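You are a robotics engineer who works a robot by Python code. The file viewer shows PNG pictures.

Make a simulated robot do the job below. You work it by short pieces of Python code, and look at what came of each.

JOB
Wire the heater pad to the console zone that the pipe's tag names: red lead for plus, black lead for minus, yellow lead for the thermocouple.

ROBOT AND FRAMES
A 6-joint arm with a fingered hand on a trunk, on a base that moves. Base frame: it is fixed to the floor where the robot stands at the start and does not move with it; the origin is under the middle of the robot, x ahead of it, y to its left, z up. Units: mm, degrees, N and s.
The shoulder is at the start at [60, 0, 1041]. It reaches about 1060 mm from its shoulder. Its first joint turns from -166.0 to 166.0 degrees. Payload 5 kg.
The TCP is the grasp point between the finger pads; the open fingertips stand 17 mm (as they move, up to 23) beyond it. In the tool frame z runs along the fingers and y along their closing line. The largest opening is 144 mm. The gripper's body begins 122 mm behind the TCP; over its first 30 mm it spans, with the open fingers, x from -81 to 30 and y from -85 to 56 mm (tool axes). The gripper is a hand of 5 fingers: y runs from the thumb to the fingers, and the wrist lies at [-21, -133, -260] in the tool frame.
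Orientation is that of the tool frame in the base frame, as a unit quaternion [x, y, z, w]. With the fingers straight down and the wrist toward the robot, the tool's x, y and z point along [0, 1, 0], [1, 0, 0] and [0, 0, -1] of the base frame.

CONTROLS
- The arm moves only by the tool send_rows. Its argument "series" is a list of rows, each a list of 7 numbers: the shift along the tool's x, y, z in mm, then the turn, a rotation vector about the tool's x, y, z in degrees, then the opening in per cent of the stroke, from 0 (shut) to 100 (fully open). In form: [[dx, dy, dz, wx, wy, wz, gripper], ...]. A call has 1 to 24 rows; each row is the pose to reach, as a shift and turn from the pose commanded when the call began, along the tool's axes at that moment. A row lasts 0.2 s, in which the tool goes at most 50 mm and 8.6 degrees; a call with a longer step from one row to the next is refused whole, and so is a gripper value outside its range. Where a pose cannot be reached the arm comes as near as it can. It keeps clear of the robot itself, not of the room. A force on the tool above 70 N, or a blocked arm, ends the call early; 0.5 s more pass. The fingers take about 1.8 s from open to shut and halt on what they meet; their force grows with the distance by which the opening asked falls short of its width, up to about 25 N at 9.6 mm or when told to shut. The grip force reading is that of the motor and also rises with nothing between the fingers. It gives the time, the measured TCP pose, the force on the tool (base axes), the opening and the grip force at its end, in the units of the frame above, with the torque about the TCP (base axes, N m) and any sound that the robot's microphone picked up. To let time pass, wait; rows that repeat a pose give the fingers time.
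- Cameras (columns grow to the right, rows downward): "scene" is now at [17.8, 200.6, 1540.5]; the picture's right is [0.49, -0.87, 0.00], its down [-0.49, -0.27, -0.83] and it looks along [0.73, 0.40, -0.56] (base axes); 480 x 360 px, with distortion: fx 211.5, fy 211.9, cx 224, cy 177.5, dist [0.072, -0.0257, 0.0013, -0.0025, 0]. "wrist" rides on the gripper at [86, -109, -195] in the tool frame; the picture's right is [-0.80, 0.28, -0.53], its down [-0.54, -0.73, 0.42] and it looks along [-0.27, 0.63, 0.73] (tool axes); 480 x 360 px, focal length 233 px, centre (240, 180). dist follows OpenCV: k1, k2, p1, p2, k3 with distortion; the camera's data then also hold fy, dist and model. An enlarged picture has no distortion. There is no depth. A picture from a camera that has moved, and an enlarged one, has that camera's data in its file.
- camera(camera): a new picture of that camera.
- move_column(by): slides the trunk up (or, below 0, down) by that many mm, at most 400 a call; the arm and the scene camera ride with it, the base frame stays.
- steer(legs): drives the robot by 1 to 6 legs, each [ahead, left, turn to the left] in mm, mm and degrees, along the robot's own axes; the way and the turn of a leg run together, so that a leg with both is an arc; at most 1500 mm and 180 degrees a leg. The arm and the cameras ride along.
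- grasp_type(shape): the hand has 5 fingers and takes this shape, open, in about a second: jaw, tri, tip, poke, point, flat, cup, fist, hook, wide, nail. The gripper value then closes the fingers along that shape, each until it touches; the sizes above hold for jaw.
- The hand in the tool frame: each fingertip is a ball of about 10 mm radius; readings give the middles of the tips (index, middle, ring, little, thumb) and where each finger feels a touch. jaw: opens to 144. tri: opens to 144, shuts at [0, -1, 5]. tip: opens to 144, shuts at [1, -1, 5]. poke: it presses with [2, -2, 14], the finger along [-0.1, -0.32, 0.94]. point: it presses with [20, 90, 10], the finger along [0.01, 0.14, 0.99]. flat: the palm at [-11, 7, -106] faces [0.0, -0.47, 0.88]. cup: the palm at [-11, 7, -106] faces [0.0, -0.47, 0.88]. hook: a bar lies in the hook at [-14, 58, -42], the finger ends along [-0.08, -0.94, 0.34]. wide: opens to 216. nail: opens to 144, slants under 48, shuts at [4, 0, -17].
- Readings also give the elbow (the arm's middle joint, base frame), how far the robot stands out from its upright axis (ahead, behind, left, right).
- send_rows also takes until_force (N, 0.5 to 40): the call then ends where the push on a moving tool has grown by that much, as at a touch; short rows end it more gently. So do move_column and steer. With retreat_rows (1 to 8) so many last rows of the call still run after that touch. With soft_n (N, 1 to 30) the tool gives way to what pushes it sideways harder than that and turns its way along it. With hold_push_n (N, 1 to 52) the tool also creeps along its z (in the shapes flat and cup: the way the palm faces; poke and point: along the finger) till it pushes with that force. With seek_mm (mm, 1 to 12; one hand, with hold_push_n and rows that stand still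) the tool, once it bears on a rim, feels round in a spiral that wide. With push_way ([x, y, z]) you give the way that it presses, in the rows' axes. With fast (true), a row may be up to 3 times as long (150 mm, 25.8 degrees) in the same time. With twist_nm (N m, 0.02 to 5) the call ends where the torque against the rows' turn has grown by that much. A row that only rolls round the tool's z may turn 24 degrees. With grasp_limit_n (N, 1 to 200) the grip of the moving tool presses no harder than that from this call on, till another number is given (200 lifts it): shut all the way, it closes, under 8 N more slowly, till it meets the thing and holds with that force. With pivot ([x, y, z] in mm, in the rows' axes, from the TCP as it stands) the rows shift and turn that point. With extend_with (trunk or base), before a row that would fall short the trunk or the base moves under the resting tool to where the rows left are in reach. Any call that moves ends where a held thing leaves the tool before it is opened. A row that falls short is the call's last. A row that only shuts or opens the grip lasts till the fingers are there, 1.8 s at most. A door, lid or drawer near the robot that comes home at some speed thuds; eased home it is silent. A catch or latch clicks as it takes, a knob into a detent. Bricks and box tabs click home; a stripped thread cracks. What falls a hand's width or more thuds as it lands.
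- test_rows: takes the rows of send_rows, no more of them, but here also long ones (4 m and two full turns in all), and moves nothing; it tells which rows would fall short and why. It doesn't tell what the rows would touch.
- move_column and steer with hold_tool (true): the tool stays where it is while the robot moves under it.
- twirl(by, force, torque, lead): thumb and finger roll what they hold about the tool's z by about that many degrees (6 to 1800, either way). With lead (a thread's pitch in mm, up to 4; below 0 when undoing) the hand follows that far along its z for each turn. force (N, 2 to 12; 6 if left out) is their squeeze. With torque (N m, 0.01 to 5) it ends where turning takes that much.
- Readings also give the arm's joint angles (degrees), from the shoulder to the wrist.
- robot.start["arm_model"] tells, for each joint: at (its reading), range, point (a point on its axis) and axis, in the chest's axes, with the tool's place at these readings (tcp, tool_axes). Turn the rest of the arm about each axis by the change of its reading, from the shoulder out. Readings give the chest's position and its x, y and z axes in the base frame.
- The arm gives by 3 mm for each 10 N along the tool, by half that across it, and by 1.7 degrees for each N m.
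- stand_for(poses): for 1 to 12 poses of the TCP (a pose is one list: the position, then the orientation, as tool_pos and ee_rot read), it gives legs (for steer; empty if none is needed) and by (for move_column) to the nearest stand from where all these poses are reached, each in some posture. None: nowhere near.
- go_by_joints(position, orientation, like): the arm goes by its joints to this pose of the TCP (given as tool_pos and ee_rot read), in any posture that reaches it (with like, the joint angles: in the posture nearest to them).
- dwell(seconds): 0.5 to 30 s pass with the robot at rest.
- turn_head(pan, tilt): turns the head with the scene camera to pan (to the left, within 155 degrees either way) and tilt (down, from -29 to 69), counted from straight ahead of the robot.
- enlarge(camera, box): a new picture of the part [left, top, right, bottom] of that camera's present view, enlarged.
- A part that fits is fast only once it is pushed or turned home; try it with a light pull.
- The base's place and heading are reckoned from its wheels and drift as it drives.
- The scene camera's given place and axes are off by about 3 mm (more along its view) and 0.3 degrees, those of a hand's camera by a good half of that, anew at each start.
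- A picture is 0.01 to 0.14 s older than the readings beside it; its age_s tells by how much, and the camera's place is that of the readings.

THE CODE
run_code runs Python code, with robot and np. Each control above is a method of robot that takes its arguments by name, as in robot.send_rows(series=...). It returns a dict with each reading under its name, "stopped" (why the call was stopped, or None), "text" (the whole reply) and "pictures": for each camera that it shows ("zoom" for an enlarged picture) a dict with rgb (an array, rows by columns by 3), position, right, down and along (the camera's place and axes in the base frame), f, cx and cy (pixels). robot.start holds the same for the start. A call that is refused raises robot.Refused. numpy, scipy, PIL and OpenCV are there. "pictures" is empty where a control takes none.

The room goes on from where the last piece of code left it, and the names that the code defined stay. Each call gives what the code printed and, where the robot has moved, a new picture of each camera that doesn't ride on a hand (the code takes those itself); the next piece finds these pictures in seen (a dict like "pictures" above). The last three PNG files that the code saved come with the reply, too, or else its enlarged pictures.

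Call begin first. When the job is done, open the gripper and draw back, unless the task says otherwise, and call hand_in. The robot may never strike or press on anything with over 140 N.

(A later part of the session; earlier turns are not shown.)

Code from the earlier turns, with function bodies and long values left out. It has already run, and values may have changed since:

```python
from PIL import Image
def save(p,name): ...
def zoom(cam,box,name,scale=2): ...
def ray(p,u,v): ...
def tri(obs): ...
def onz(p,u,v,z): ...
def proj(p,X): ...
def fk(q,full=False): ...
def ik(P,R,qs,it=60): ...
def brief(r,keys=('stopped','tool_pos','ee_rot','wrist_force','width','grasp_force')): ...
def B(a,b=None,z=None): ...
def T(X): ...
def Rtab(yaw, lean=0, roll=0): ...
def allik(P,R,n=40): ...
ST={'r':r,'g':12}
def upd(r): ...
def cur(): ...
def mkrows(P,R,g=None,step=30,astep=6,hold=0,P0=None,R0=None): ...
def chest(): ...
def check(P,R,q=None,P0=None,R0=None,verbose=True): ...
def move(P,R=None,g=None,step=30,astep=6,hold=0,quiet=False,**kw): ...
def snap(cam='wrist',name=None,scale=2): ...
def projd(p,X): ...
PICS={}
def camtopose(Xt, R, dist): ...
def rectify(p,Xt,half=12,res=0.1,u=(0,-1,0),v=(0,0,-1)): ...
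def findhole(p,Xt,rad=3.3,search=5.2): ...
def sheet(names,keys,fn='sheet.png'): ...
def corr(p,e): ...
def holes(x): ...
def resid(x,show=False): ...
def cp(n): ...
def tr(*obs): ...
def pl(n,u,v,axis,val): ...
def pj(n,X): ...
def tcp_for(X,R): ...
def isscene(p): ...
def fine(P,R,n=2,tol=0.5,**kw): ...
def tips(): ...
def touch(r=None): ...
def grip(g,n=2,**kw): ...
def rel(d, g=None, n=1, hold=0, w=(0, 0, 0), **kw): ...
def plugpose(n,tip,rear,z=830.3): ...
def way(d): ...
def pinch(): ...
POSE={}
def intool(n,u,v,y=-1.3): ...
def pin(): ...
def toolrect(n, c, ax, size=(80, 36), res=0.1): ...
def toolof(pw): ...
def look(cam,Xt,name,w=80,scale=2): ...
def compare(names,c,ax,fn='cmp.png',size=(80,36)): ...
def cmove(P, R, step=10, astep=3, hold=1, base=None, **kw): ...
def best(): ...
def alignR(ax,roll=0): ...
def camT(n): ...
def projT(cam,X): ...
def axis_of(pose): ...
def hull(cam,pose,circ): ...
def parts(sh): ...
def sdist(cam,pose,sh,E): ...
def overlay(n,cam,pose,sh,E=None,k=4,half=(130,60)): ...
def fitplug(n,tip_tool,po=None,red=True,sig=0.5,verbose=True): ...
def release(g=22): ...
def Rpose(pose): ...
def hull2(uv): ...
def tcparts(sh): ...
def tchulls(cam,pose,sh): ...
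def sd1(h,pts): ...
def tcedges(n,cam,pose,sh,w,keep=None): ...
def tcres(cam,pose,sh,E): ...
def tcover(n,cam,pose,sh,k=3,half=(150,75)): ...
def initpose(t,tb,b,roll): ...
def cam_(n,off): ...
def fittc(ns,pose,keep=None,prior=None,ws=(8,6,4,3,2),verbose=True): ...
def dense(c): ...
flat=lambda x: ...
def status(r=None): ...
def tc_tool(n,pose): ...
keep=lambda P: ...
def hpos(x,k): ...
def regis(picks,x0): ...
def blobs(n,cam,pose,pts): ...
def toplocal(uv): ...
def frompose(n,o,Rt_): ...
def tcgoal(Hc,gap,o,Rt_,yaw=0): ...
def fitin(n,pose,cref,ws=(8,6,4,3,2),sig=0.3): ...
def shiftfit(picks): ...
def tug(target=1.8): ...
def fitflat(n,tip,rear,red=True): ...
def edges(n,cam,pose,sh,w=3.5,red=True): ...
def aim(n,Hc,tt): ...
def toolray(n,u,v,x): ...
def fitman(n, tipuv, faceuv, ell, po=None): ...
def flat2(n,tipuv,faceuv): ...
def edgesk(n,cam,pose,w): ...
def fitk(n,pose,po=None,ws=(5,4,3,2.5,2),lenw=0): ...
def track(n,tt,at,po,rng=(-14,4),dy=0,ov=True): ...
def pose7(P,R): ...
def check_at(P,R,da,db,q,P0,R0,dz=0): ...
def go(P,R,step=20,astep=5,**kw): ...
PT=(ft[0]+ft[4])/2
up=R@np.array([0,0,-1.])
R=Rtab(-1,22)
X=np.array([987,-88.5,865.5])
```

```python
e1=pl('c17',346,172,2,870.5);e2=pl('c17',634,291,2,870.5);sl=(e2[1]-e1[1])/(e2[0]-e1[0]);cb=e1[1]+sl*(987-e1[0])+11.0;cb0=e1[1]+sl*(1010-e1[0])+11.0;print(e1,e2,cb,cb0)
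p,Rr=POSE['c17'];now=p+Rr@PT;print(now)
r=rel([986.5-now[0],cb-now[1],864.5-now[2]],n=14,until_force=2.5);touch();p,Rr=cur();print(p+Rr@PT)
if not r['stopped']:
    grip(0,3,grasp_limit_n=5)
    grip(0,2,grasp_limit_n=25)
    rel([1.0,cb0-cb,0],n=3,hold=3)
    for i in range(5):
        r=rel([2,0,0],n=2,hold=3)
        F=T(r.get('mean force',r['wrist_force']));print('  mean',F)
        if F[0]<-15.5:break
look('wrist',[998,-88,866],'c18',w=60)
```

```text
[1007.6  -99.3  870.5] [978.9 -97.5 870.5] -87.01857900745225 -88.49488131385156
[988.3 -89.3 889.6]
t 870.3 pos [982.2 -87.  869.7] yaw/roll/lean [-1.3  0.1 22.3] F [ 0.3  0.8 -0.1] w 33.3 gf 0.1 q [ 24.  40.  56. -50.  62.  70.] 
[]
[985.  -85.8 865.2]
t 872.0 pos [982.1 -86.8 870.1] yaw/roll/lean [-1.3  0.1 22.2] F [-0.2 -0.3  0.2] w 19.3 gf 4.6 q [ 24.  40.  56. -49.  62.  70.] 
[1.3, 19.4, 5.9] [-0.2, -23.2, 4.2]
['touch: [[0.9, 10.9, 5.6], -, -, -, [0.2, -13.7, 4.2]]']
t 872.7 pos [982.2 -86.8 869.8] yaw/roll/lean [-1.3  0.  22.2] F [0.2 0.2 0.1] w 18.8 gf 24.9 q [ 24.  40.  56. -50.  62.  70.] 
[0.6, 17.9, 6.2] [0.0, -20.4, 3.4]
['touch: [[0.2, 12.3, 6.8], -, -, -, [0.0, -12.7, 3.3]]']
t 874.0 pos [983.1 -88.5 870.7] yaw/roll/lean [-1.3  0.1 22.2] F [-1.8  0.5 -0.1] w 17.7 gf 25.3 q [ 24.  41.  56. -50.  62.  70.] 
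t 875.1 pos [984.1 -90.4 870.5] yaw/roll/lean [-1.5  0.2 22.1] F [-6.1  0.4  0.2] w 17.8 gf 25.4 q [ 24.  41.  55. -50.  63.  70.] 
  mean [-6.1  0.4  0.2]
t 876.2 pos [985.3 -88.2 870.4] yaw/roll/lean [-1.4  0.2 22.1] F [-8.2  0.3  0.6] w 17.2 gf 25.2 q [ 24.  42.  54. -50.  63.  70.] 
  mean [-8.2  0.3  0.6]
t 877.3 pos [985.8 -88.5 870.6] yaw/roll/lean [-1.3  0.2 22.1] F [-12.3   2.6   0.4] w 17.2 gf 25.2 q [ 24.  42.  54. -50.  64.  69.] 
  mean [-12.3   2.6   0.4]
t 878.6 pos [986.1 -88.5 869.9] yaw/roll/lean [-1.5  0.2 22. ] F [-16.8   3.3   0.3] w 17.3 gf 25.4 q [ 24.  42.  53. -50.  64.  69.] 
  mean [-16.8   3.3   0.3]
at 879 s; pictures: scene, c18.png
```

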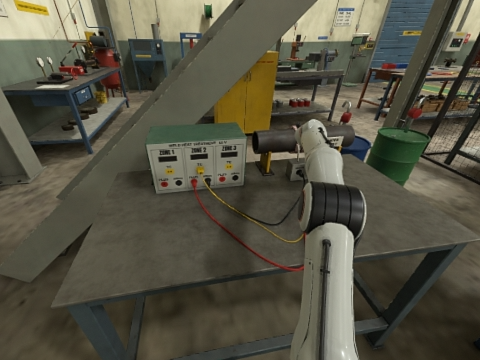

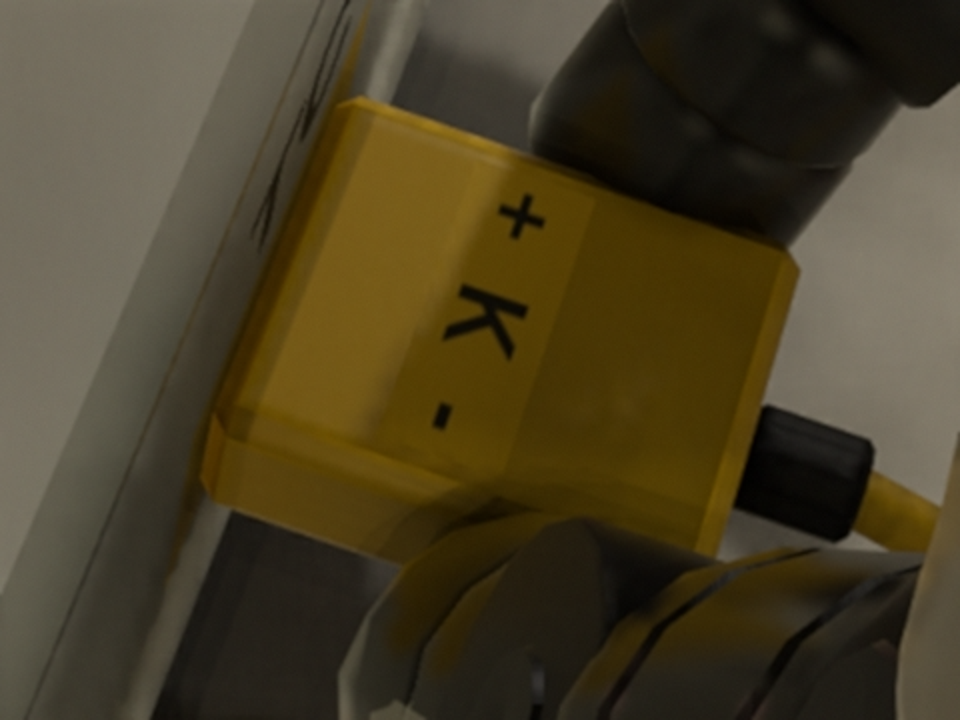

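```python
r=rel([1.0,0.7,0],n=2,hold=3)
for i in range(6):
    F=T(r.get('mean force',r['wrist_force']))
    if F[0]>-7.5:break
    r=rel([-1.3,0,0],n=2,hold=3)
release(24)
R=cur()[1];up=R@np.array([0,0,-1.])
rel(up*30+np.array([-2,0,0]),n=6);touch()
go([962,-75,955],Rtab(3,15),step=10,astep=3)
look('wrist',[1005,-92,864],'c19',w=40)
look('wrist',[1000,-85,864],'c20',w=150)
```

```text
t 879.7 pos [987.5 -88.8 869.4] yaw/roll/lean [-1.6  0.3 21.9] F [-18.    3.3   0.3] w 17.2 gf 25.1 q [ 24.  42.  53. -50.  64.  69.] 
t 880.8 pos [987.2 -88.7 869.4] yaw/roll/lean [-1.6  0.1 21.8] F [-15.2   1.6   0.1] w 17.3 gf 24.8 q [ 24.  42.  53. -50.  64.  69.] 
t 881.9 pos [986.8 -88.9 871. ] yaw/roll/lean [-1.6  0.1 22. ] F [-12.    0.6   0.2] w 17.3 gf 24.6 q [ 24.  42.  54. -50.  64.  70.] 
t 883.0 pos [986.6 -89.  871. ] yaw/roll/lean [-1.5  0.2 22.2] F [-8.4  0.8  0.2] w 17.3 gf 25.4 q [ 24.  42.  54. -50.  64.  70.] 
t 884.1 pos [984.7 -89.7 868.9] yaw/roll/lean [-1.9  0.4 21.9] F [-12.5   0.8   0.4] w 17.3 gf 25.0 q [ 24.  42.  54. -50.  64.  70.] 
t 885.2 pos [984.2 -89.2 868.5] yaw/roll/lean [-1.8  0.3 22. ] F [-9.9 -0.9  0.1] w 17.4 gf 24.7 q [ 24.  42.  55. -50.  64.  70.] 
t 886.3 pos [982.1 -89.4 868.9] yaw/roll/lean [-1.7  0.3 22. ] F [-5.6 -1.5 -0. ] w 17.7 gf 24.7 q [ 24.  41.  55. -50.  63.  70.] 
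t 889.2 pos [981.7 -90.7 868.6] yaw/roll/lean [-1.7  0.2 21.9] F [0.  0.1 0.2] w 36.7 gf 0.2 q [ 24.  41.  55. -50.  64.  70.] 
[]
t 890.9 pos [971.3 -88.5 898.9] yaw/roll/lean [-1.4 -0.3 22.1] F [ 0.3 -0.3  0.6] w 36.7 gf 0.1 q [ 25.  38.  56. -50.  64.  68.] 
[]
t 892.5 pos [962.2 -75.5 953.9] yaw/roll/lean [ 3.1  0.4 15.1] F [-0.3 -0.3 -0.5] w 36.7 gf 0.1 q [ 24.  43.  39. -51.  83.  47.]
at 892 s; pictures: scene, c19.png, c20.png
```

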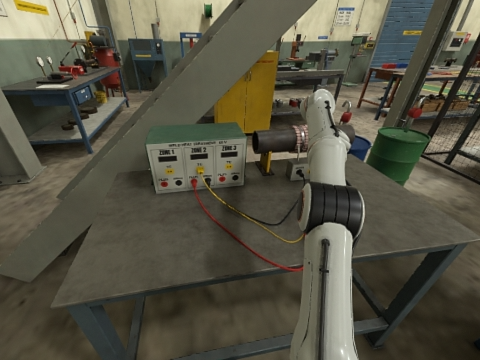

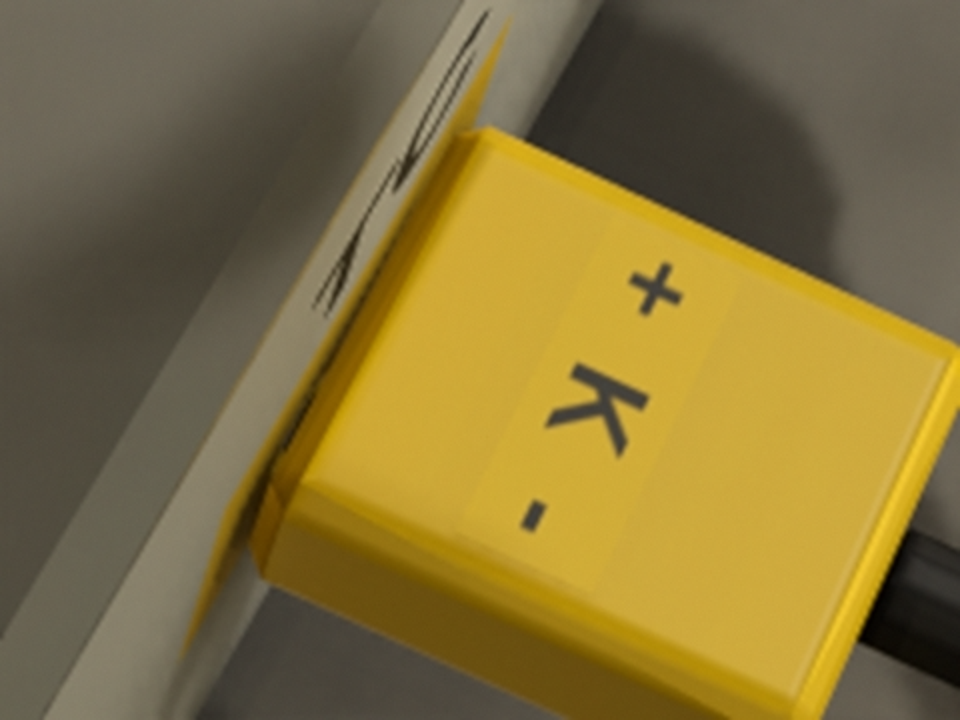

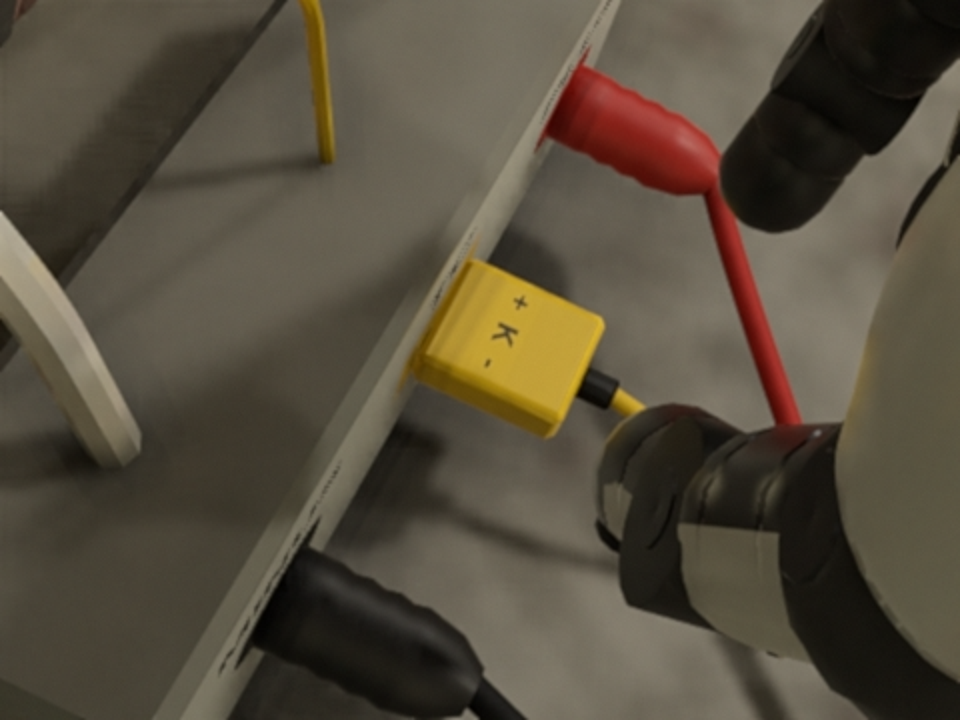

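```python
R=Rtab(0,22);X=np.array([987,-89,865.5])
go(X+[-8,0,45]-R@PT,R,step=10,astep=3)
cmove(X+[0,0,24]-R@PT,R,step=5,until_force=2);touch()
look('wrist',[992,-88,868],'c21',w=80)
im=PICS['c21']['rgb'].astype(float)
```

```text
t 893.8 pos [976.3 -89.8 913.5] yaw/roll/lean [ 0.4  0.1 21.8] F [-0.  -0.3  0.2] w 36.7 gf 0.1 q [ 25.  40.  51. -48.  67.  62.] 
t 895.2 pos [984.6 -87.4 893.8] yaw/roll/lean [ 0.1 -0.2 22. ] F [-1.1 -0.   0.1] w 36.7 gf 0.0 q [ 25.  41.  53. -49.  65.  66.] 
[]
at 895 s; pictures: scene, c21.png
```

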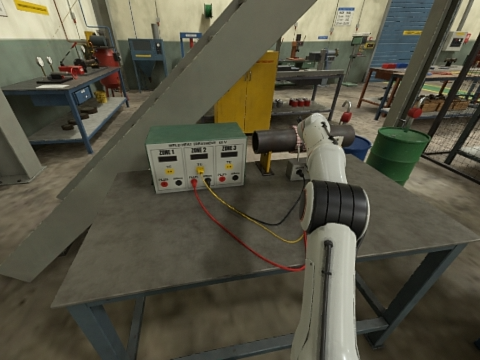

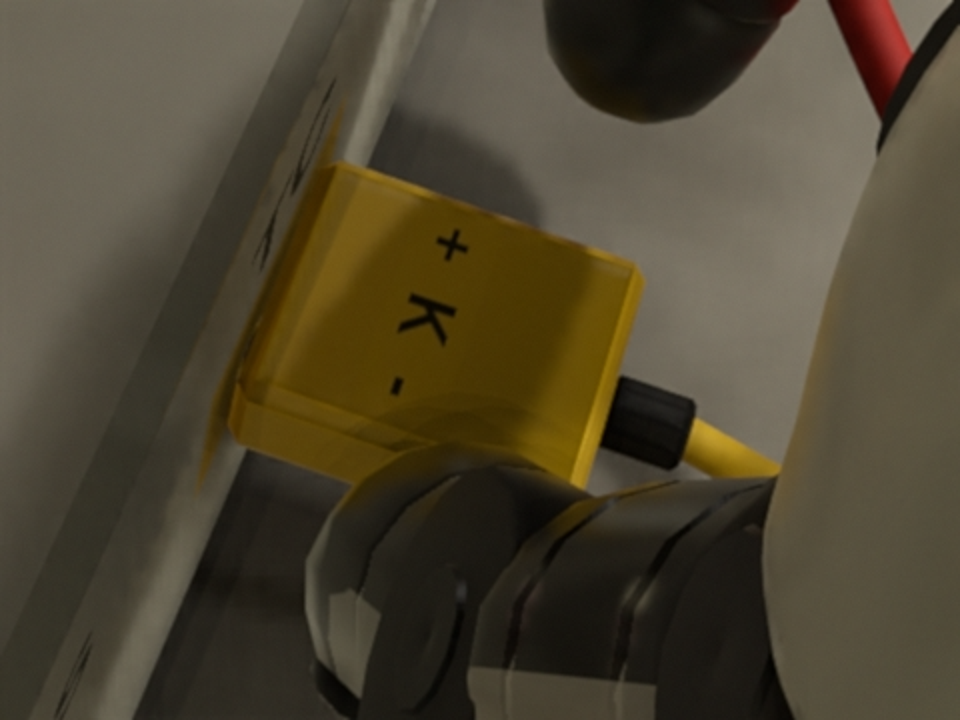

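```python
e1=pl('c21',340,163,2,870.5);e2=pl('c21',636,264,2,870.5);sl=(e2[1]-e1[1])/(e2[0]-e1[0]);cb=e1[1]+sl*(989-e1[0])+11.0;cb0=e1[1]+sl*(1010-e1[0])+11.0;print(e1,e2,cb,cb0)
p,Rr=POSE['c21'];now=p+Rr@PT;print(now)
r=rel([989-now[0],cb-now[1],864.3-now[2]],n=14,until_force=2.5);touch();p,Rr=cur();print(p+Rr@PT)
if not r['stopped']:
    grip(0,3,grasp_limit_n=5)
    grip(0,2,grasp_limit_n=25)
    a0=cur()[0][0]
    for i in range(7):
        r=rel([-1.5,(cb0-cb) if i==0 else 0,0],n=2,hold=3)
        F=T(r.get('mean force',r['wrist_force']))
        if F[0]>13 or r['stopped'] or a0-cur()[0][0]>7.5:break
    touch()
look('wrist',[995,-88,866],'c22',w=60)
```

```text
[1009.   -99.5  870.5] [ 980.  -100.3  870.5] -89.06594335674218 -88.46685844189534
[986.6 -86.6 888.7]
t 898.4 pos [986.1 -91.  870.2] yaw/roll/lean [ 0.1 -0.2 22. ] F [ 1.5 -0.2 -0.3] w 36.7 gf 0.1 q [ 25.  41.  55. -49.  62.  69.] 
[]
[988.9 -89.9 865.6]
t 900.3 pos [986.  -91.1 869.5] yaw/roll/lean [ 0.1 -0.2 22. ] F [-0.5  0.1  0.3] w 20.6 gf 4.8 q [ 25.  41.  55. -49.  62.  68.] 
[1.0, 18.5, 5.7] [0.3, -24.2, 4.8]
['touch: [[0.9, 10.1, 5.8], -, -, -, [-0.3, -15.1, 4.1]]']
t 901.1 pos [986.4 -91.1 869.4] yaw/roll/lean [ 0.1 -0.2 22. ] F [-0.2 -0.2  0. ] w 19.9 gf 24.9 q [ 25.  42.  55. -49.  62.  68.] 
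[0.7, 17.0, 5.1] [-0.4, -23.4, 4.4]
['touch: [[0.7, 10.5, 5.4], -, -, -, [0.2, -14.5, 3.7]]']
t 902.2 pos [985.9 -90.6 869.3] yaw/roll/lean [ 0.1 -0.2 22. ] F [ 2.9 -0.8  0.3] w 19.8 gf 25.4 q [ 25.  41.  55. -49.  62.  69.] 
t 903.3 pos [984.9 -91.6 868.3] yaw/roll/lean [ 0.2 -0.4 22.2] F [ 5.1 -0.7 -0.1] w 19.8 gf 25.6 q [ 25.  41.  56. -49.  61.  69.] 
t 904.4 pos [984.4 -90.  869.6] yaw/roll/lean [ 0.2 -0.4 22.2] F [ 7.7 -0.4 -0.3] w 19.8 gf 25.0 q [ 25.  41.  56. -49.  61.  69.] 
t 905.5 pos [983.2 -89.2 869.3] yaw/roll/lean [ 0.2 -0.4 22.2] F [ 8.1 -0.1 -0. ] w 19.8 gf 24.6 q [ 25.  40.  57. -49.  61.  69.] 
t 906.6 pos [979.6 -90.4 869.9] yaw/roll/lean [ 0.1 -0.3 22.1] F [ 3.4 -1.4 -0.4] w 19.5 gf 24.9 q [ 25.  40.  58. -49.  61.  70.] 
t 907.7 pos [978.  -89.8 869.3] yaw/roll/lean [-0.1 -0.2 22.1] F [ 3.4 -2.1  0.1] w 19.5 gf 24.6 q [ 25.  40.  58. -49.  60.  70.] 
['touch: [[1.0, 11.0, 5.5], -, -, -, [-0.4, -14.2, 4.3]]']
at 908 s; pictures: scene, c22.png
```

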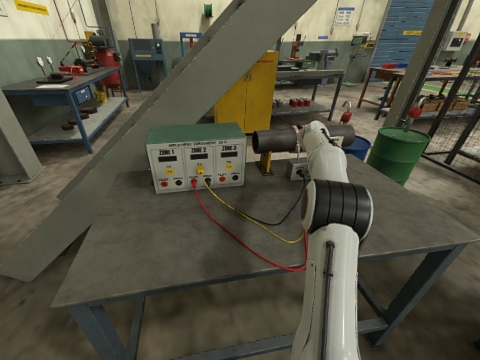

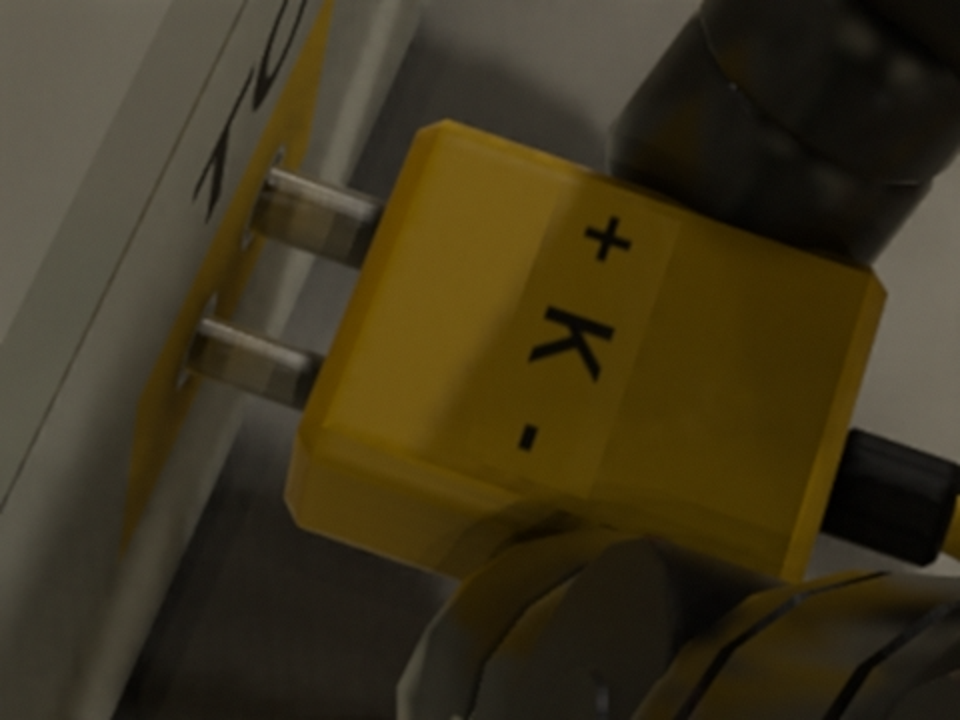

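```python
snapped=False
r=rel([6,-0.3,0],n=6,hold=2)
for i in range(10):
    F=T(r.get('mean force',r['wrist_force']))
    if 'snap' in r['text']: snapped=True
    if F[0]<-16.5 or r['stopped']:break
    r=rel([2,float(np.clip(F[1]*0.12,-0.3,0.3)),0],n=2,hold=2)
print('snap',snapped or 'snap' in r['text'])
look('wrist',[998,-88,866],'c23',w=60)
```

```text
t 909.4 pos [980.2 -90.3 869.1] yaw/roll/lean [-0.3 -0.2 22.3] F [-4.2 -2.5  0.3] w 19.3 gf 24.8 q [ 25.  40.  57. -49.  61.  70.] 
t 910.3 pos [982.1 -91.2 870.2] yaw/roll/lean [-0.3 -0.2 22.2] F [-7.7 -2.1  0.5] w 19.2 gf 25.0 q [ 25.  41.  56. -49.  61.  69.] 
t 911.6 pos [981.5 -92.9 869.1] yaw/roll/lean [-0.7 -0.1 22.1] F [-12.2  -0.9   0.8] w 18.5 gf 25.4 q [ 25.  41.  56. -49.  62.  69.] 
t 912.4 pos [985.5 -92.1 870.1] yaw/roll/lean [-0.2 -0.2 22.1] F [-12.9   0.6   0.5] w 18.5 gf 24.8 q [ 25.  42.  54. -49.  62.  69.] 
t 913.3 pos [985.9 -92.2 870.1] yaw/roll/lean [-0.1 -0.2 22.1] F [-15.9   0.9  -0.1] w 18.5 gf 24.8 q [ 25.  42.  54. -49.  62.  69.] 
t 914.3 pos [988.5 -90.9 870.8] yaw/roll/lean [-0.2 -0.  22.1] F [-14.6   3.   -0.1] w 19.0 gf 25.1 q [ 25.  42.  54. -49.  62.  68.] 
t 915.2 pos [991.5 -90.6 869.6] yaw/roll/lean [-0.5 -0.  22.1] F [-18.4   3.7   0.6] w 19.6 gf 25.3 q [ 24.  43.  53. -49.  63.  68.] 
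snap False
at 915 s; pictures: scene, c23.png
```

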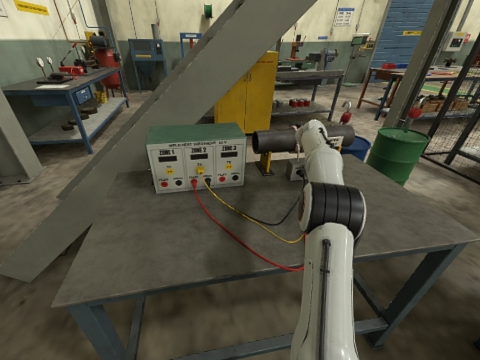

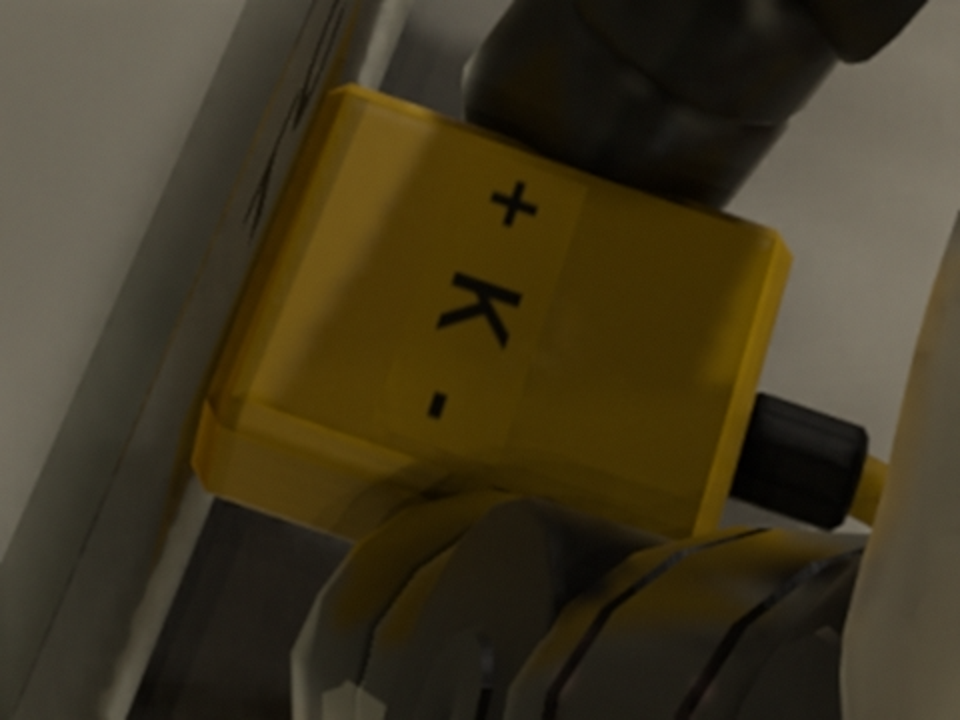

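```python
r=rel([0.5,0.8,0],n=2,hold=2)
r=rel([1.2,0.5,0],n=2,hold=2)
F=T(r.get('mean force',r['wrist_force']))
if F[0]>-21: r=rel([1.2,0.3,0],n=2,hold=2)
touch()
pz=look('wrist',[1008,-88,866],'c24',w=40)
Image.fromarray((255*(pz['rgb']/255.)**0.55).astype('u1')).resize((960,720),Image.BICUBIC).save('c24.png')
```

```text
t 916.1 pos [992.  -90.5 869.7] yaw/roll/lean [-0.7 -0.1 22. ] F [-18.7   2.5   0.2] w 19.6 gf 24.8 q [ 24.  43.  52. -49.  64.  68.] 
t 917.0 pos [990.8 -89.1 870.7] yaw/roll/lean [-0.7 -0.2 22.1] F [-19.5   0.6   0.3] w 19.6 gf 24.9 q [ 24.  43.  52. -49.  64.  68.] 
t 917.9 pos [991.4 -89.1 870.8] yaw/roll/lean [-0.8 -0.  22. ] F [-21.2   1.    0.7] w 19.6 gf 24.8 q [ 24.  43.  52. -49.  64.  68.] 
['touch: [[0.6, 10.6, 4.8], -, -, -, [-4.7, -14.6, 3.3]]']
at 918 s; pictures: scene, c24.png
```

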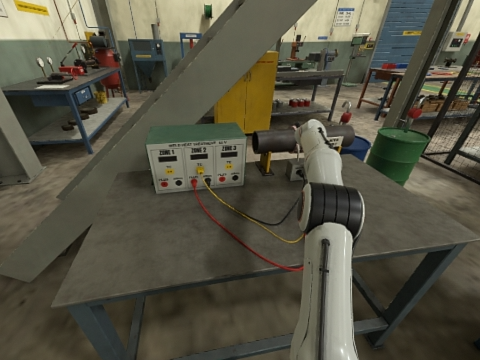

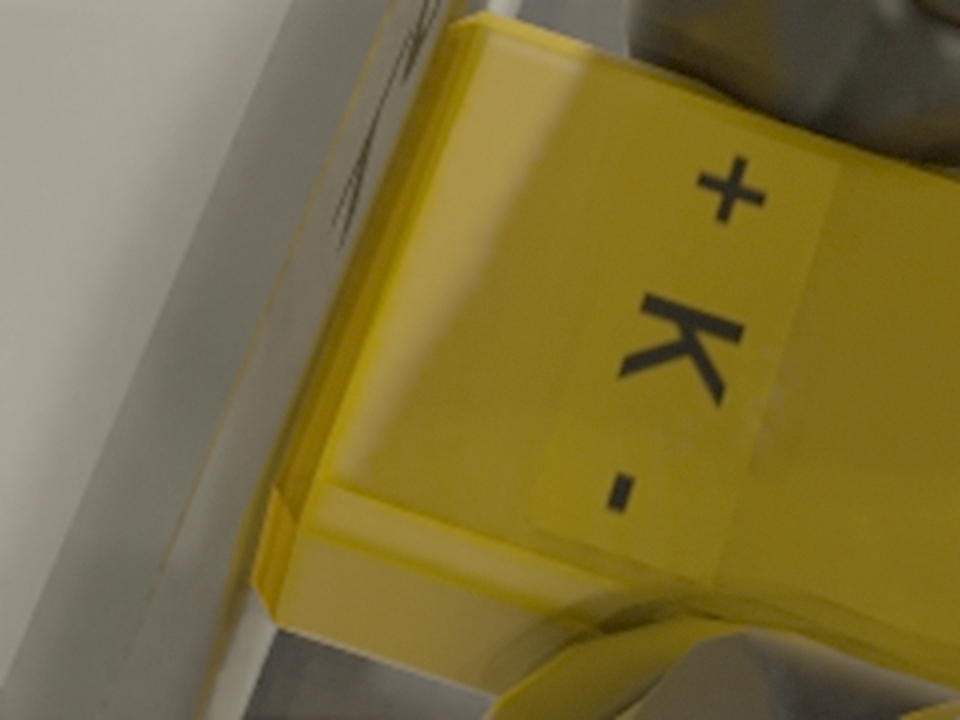

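```python
for i in range(9):
    F=T(r.get('mean force',r['wrist_force']))
    if F[0]>-7.5:break
    r=rel([-1.3,float(np.clip(F[1]*0.1,-0.2,0.2)),0],n=2,hold=2)
release(24)
R=cur()[1];up=R@np.array([0,0,-1.])
rel(up*30+np.array([-2,0,0]),n=6);touch()
go([962,-75,955],Rtab(3,15),step=10,astep=3)
look('wrist',[1005,-92,864],'c25',w=40)
look('wrist',[1000,-85,864],'c26',w=150)
```

```text
t 918.8 pos [991.4 -89.  870.8] yaw/roll/lean [-0.8 -0.2 22.1] F [-20.2   0.6   0.7] w 19.6 gf 25.0 q [ 24.  43.  52. -49.  64.  68.] 
t 919.7 pos [991.  -88.8 870.8] yaw/roll/lean [-0.6 -0.1 22.2] F [-15.   -0.4  -0.2] w 19.6 gf 24.8 q [ 24.  43.  53. -49.  63.  69.] 
t 920.6 pos [990.6 -88.9 870.7] yaw/roll/lean [-0.5 -0.2 22.2] F [-12.   -1.2   0. ] w 19.4 gf 24.9 q [ 24.  42.  53. -49.  63.  69.] 
t 921.5 pos [989.7 -90.1 870.6] yaw/roll/lean [-0.5 -0.2 22.3] F [-8.4 -1.7  0. ] w 19.4 gf 25.3 q [ 24.  42.  54. -49.  63.  69.] 
t 922.4 pos [989.7 -90.1 870.6] yaw/roll/lean [-0.5 -0.2 22.3] F [-7.4 -1.9  0. ] w 19.4 gf 24.9 q [ 24.  42.  54. -49.  62.  69.] 
t 925.1 pos [989.1 -90.3 870.9] yaw/roll/lean [-0.6 -0.1 22.2] F [-0.4  0.3 -0. ] w 34.0 gf 0.1 q [ 24.  42.  54. -49.  63.  69.] 
[]
t 926.7 pos [978.  -89.1 899.3] yaw/roll/lean [-0.1 -0.2 22.1] F [-0.7  0.4 -0.8] w 34.0 gf 0.0 q [ 25.  40.  54. -48.  65.  66.] 
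[]
t 928.4 pos [962.5 -72.8 953.7] yaw/roll/lean [ 3.1  0.1 15.4] F [ 0.2 -0.4 -0.4] w 34.0 gf 0.0 q [ 24.  42.  40. -52.  82.  48.]
at 928 s; pictures: scene, c25.png, c26.png
```

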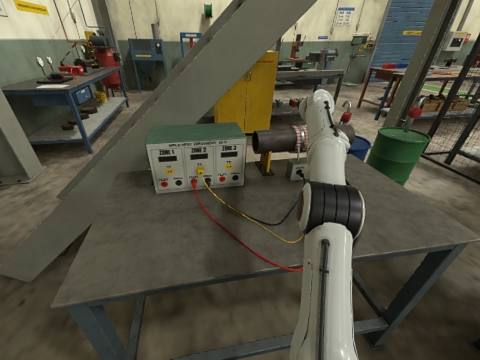

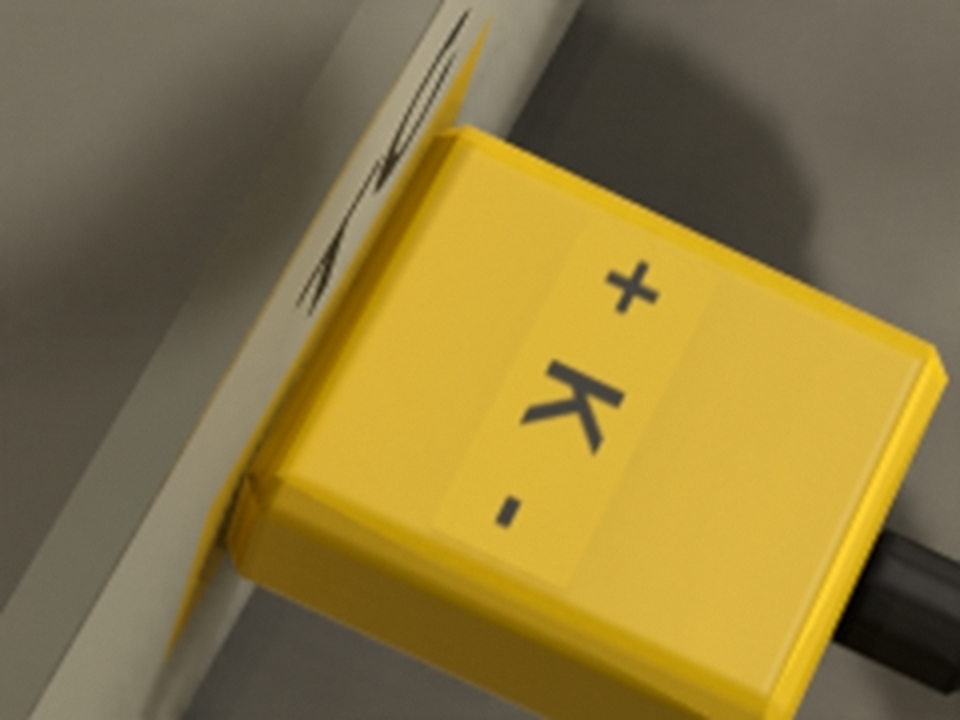

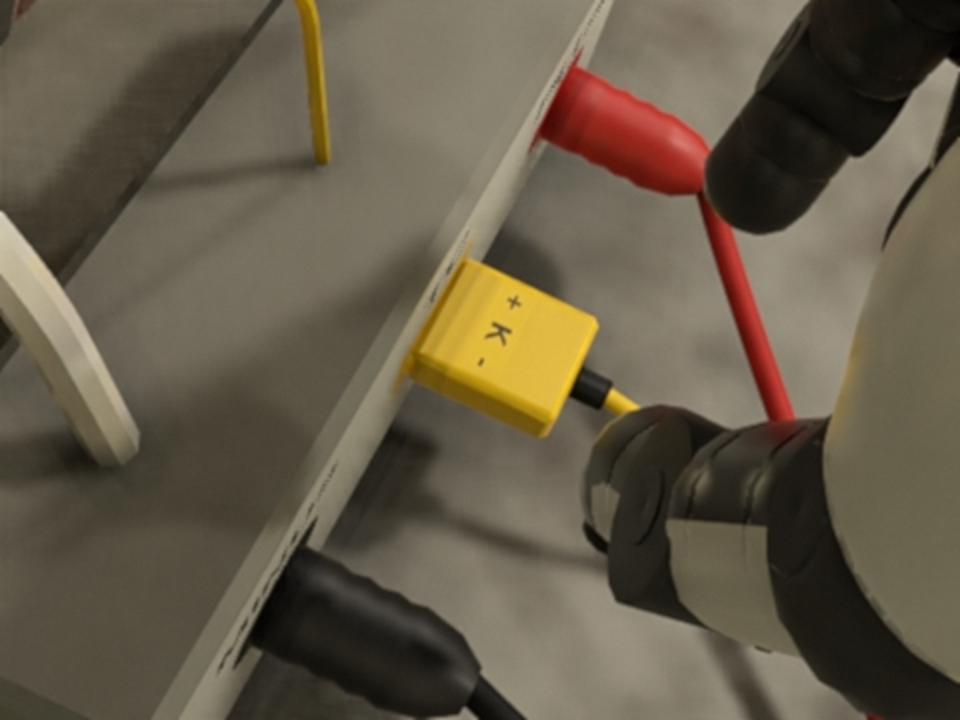

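```python
pz=look('wrist',[1002,-28,864],'c27',w=45)
Image.fromarray((255*(pz['rgb']/255.)**0.6).astype('u1')).resize((960,720),Image.BICUBIC).save('c27.png')
go([890,-20,990],Rtab(3,20),step=15)
go([890,250,1000],Rtab(0,20),step=22)
go([955,290,1000],Rtab(0,17),step=12)
pz=look('wrist',[1002,425,885],'c28',w=90)
Image.fromarray((255*(pz['rgb']/255.)**0.7).astype('u1')).resize((960,720),Image.BICUBIC).save('c28.png')
```

```text
t 930.3 pos [888.8 -19.6 989.5] yaw/roll/lean [ 3.1 -0.2 19.8] F [ 0.6 -0.1 -1.2] w 34.0 gf 0.0 q [ 23.  19.  71. -49.  70.  60.] 
t 933.4 pos [893.8 250.1 999.2] yaw/roll/lean [-0.2 -0.4 20. ] F [ 0.2 -0.1 -0.8] w 34.0 gf 0.0 q [ -6.  14.  77. -68.  92.  81.] 
t 935.7 pos [ 955.4  288.1 1003.1] yaw/roll/lean [-0.2  0.2 17. ] F [0.8 0.2 0.3] w 34.0 gf 0.1 q [ -9.  29.  54. -72. 105.  70.]
at 936 s; pictures: scene, c27.png, c28.png
```

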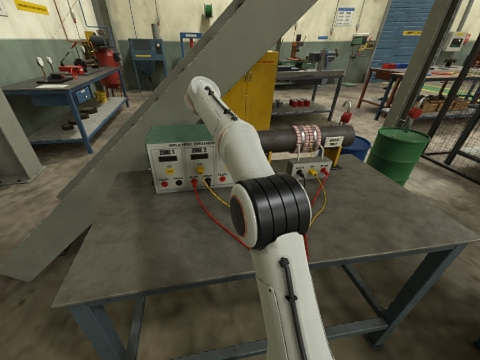

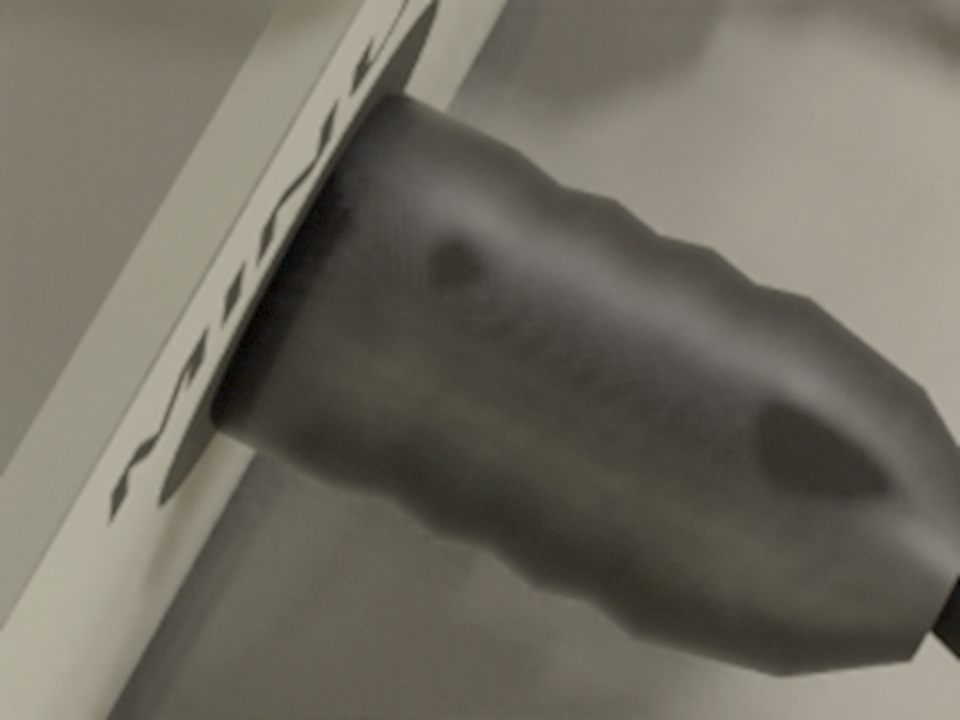

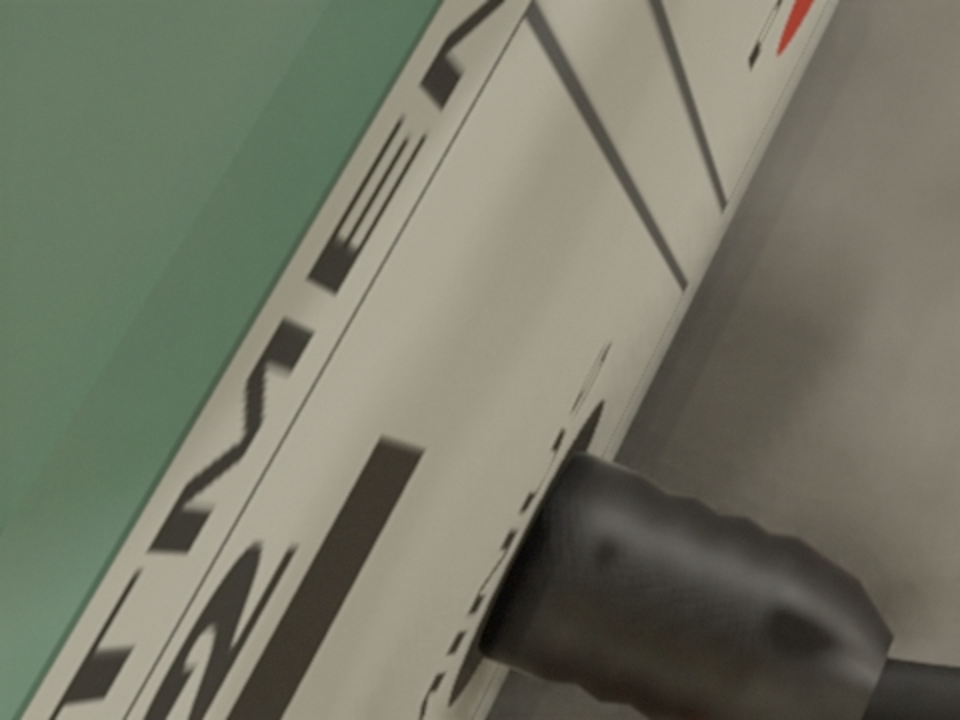

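```python
go([860,250,1010],Rtab(10,20),step=18)
go([790,-130,1060],Rtab(35,18),step=22,astep=4)
upd(robot.grasp_type(shape='jaw'));grip(100,3)
upd(robot.dwell(seconds=4));status()
snap('scene','s.png');look('scene',[1000,431,920],'f1',w=90);look('scene',[1020,-110,930],'f2',w=90)
```

```text
t 937.5 pos [ 858.6  249.8 1006.8] yaw/roll/lean [10.1  0.  20. ] F [-0.   1.1  0.7] w 34.0 gf 0.1 q [ -4.   4.  88. -61.  81.  76.] 
t 942.1 pos [ 793.  -131.6 1060.8] yaw/roll/lean [35.1 -0.  18. ] F [ 0.3 -0.5 -0.1] w 34.0 gf 0.1 q [47. 20. 60. -9. 72. -8.] 
t 943.8 pos [ 793.2 -131.4 1061.3] yaw/roll/lean [35.1 -0.  17.8] F [-0.   0.2  0.1] w 139.8 gf 0.2 q [ 47.  20.  59. -10.  72.  -8.] 
[8.8, 79.3, 5.5] [-0.7, -82.6, 3.0]
[]
t 947.8 pos [ 793.2 -131.5 1061.3] yaw/roll/lean [35.1 -0.  17.8] F [-0.   0.1 -0.1] w 139.8 gf 0.1 q [ 47.  20.  59. -10.  72.  -8.]
at 948 s; pictures: scene, s.png, f1.png, f2.png
```

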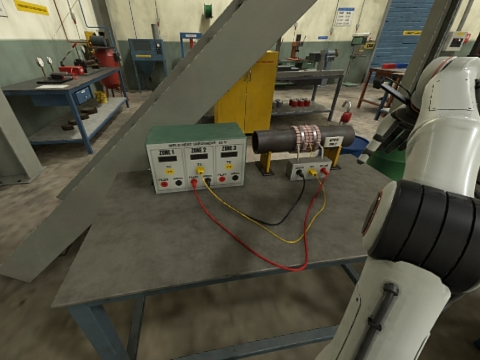

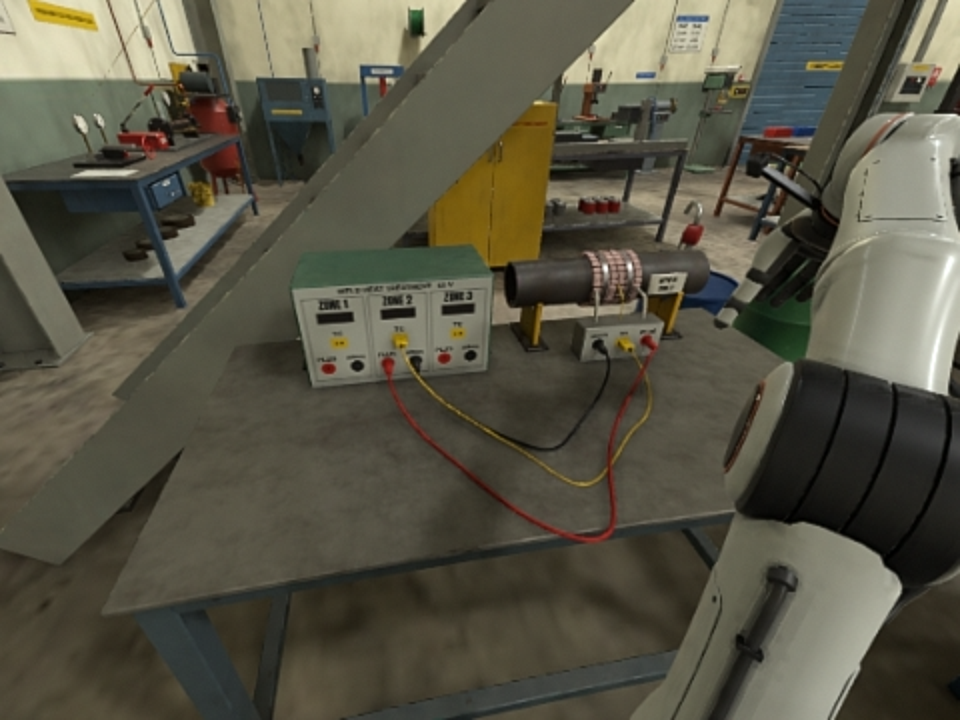

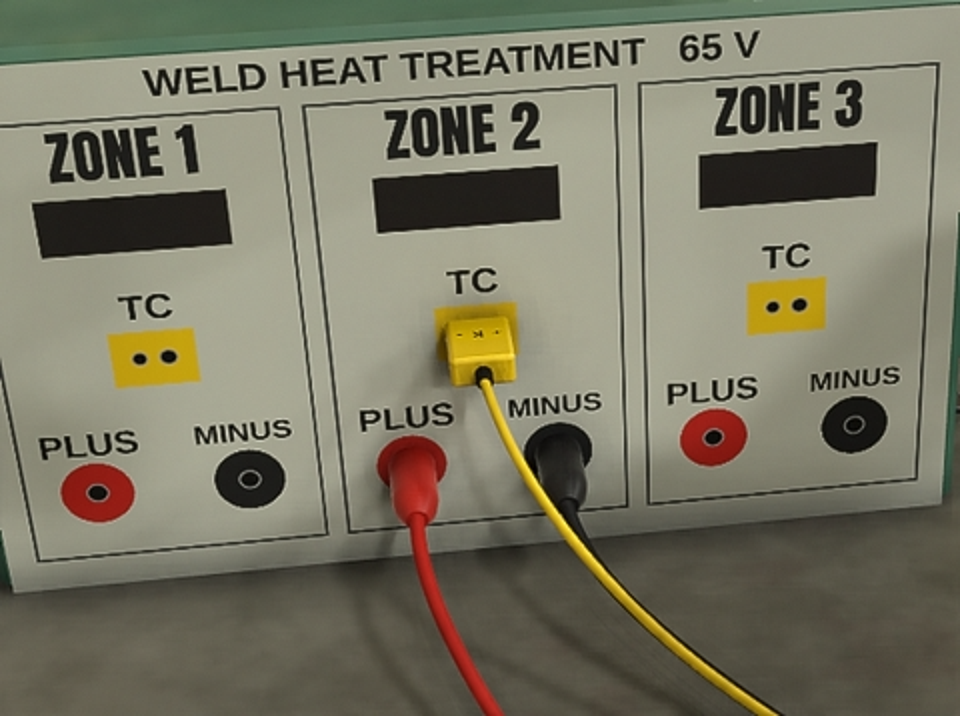

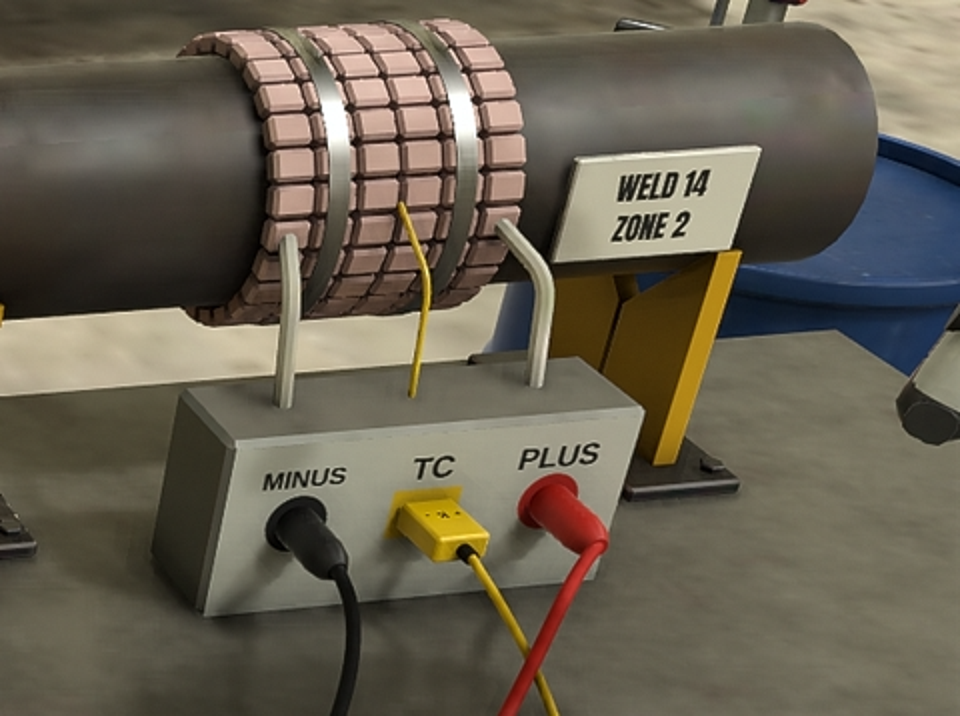

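Request:
hand_in()

```text
Handed in.
```

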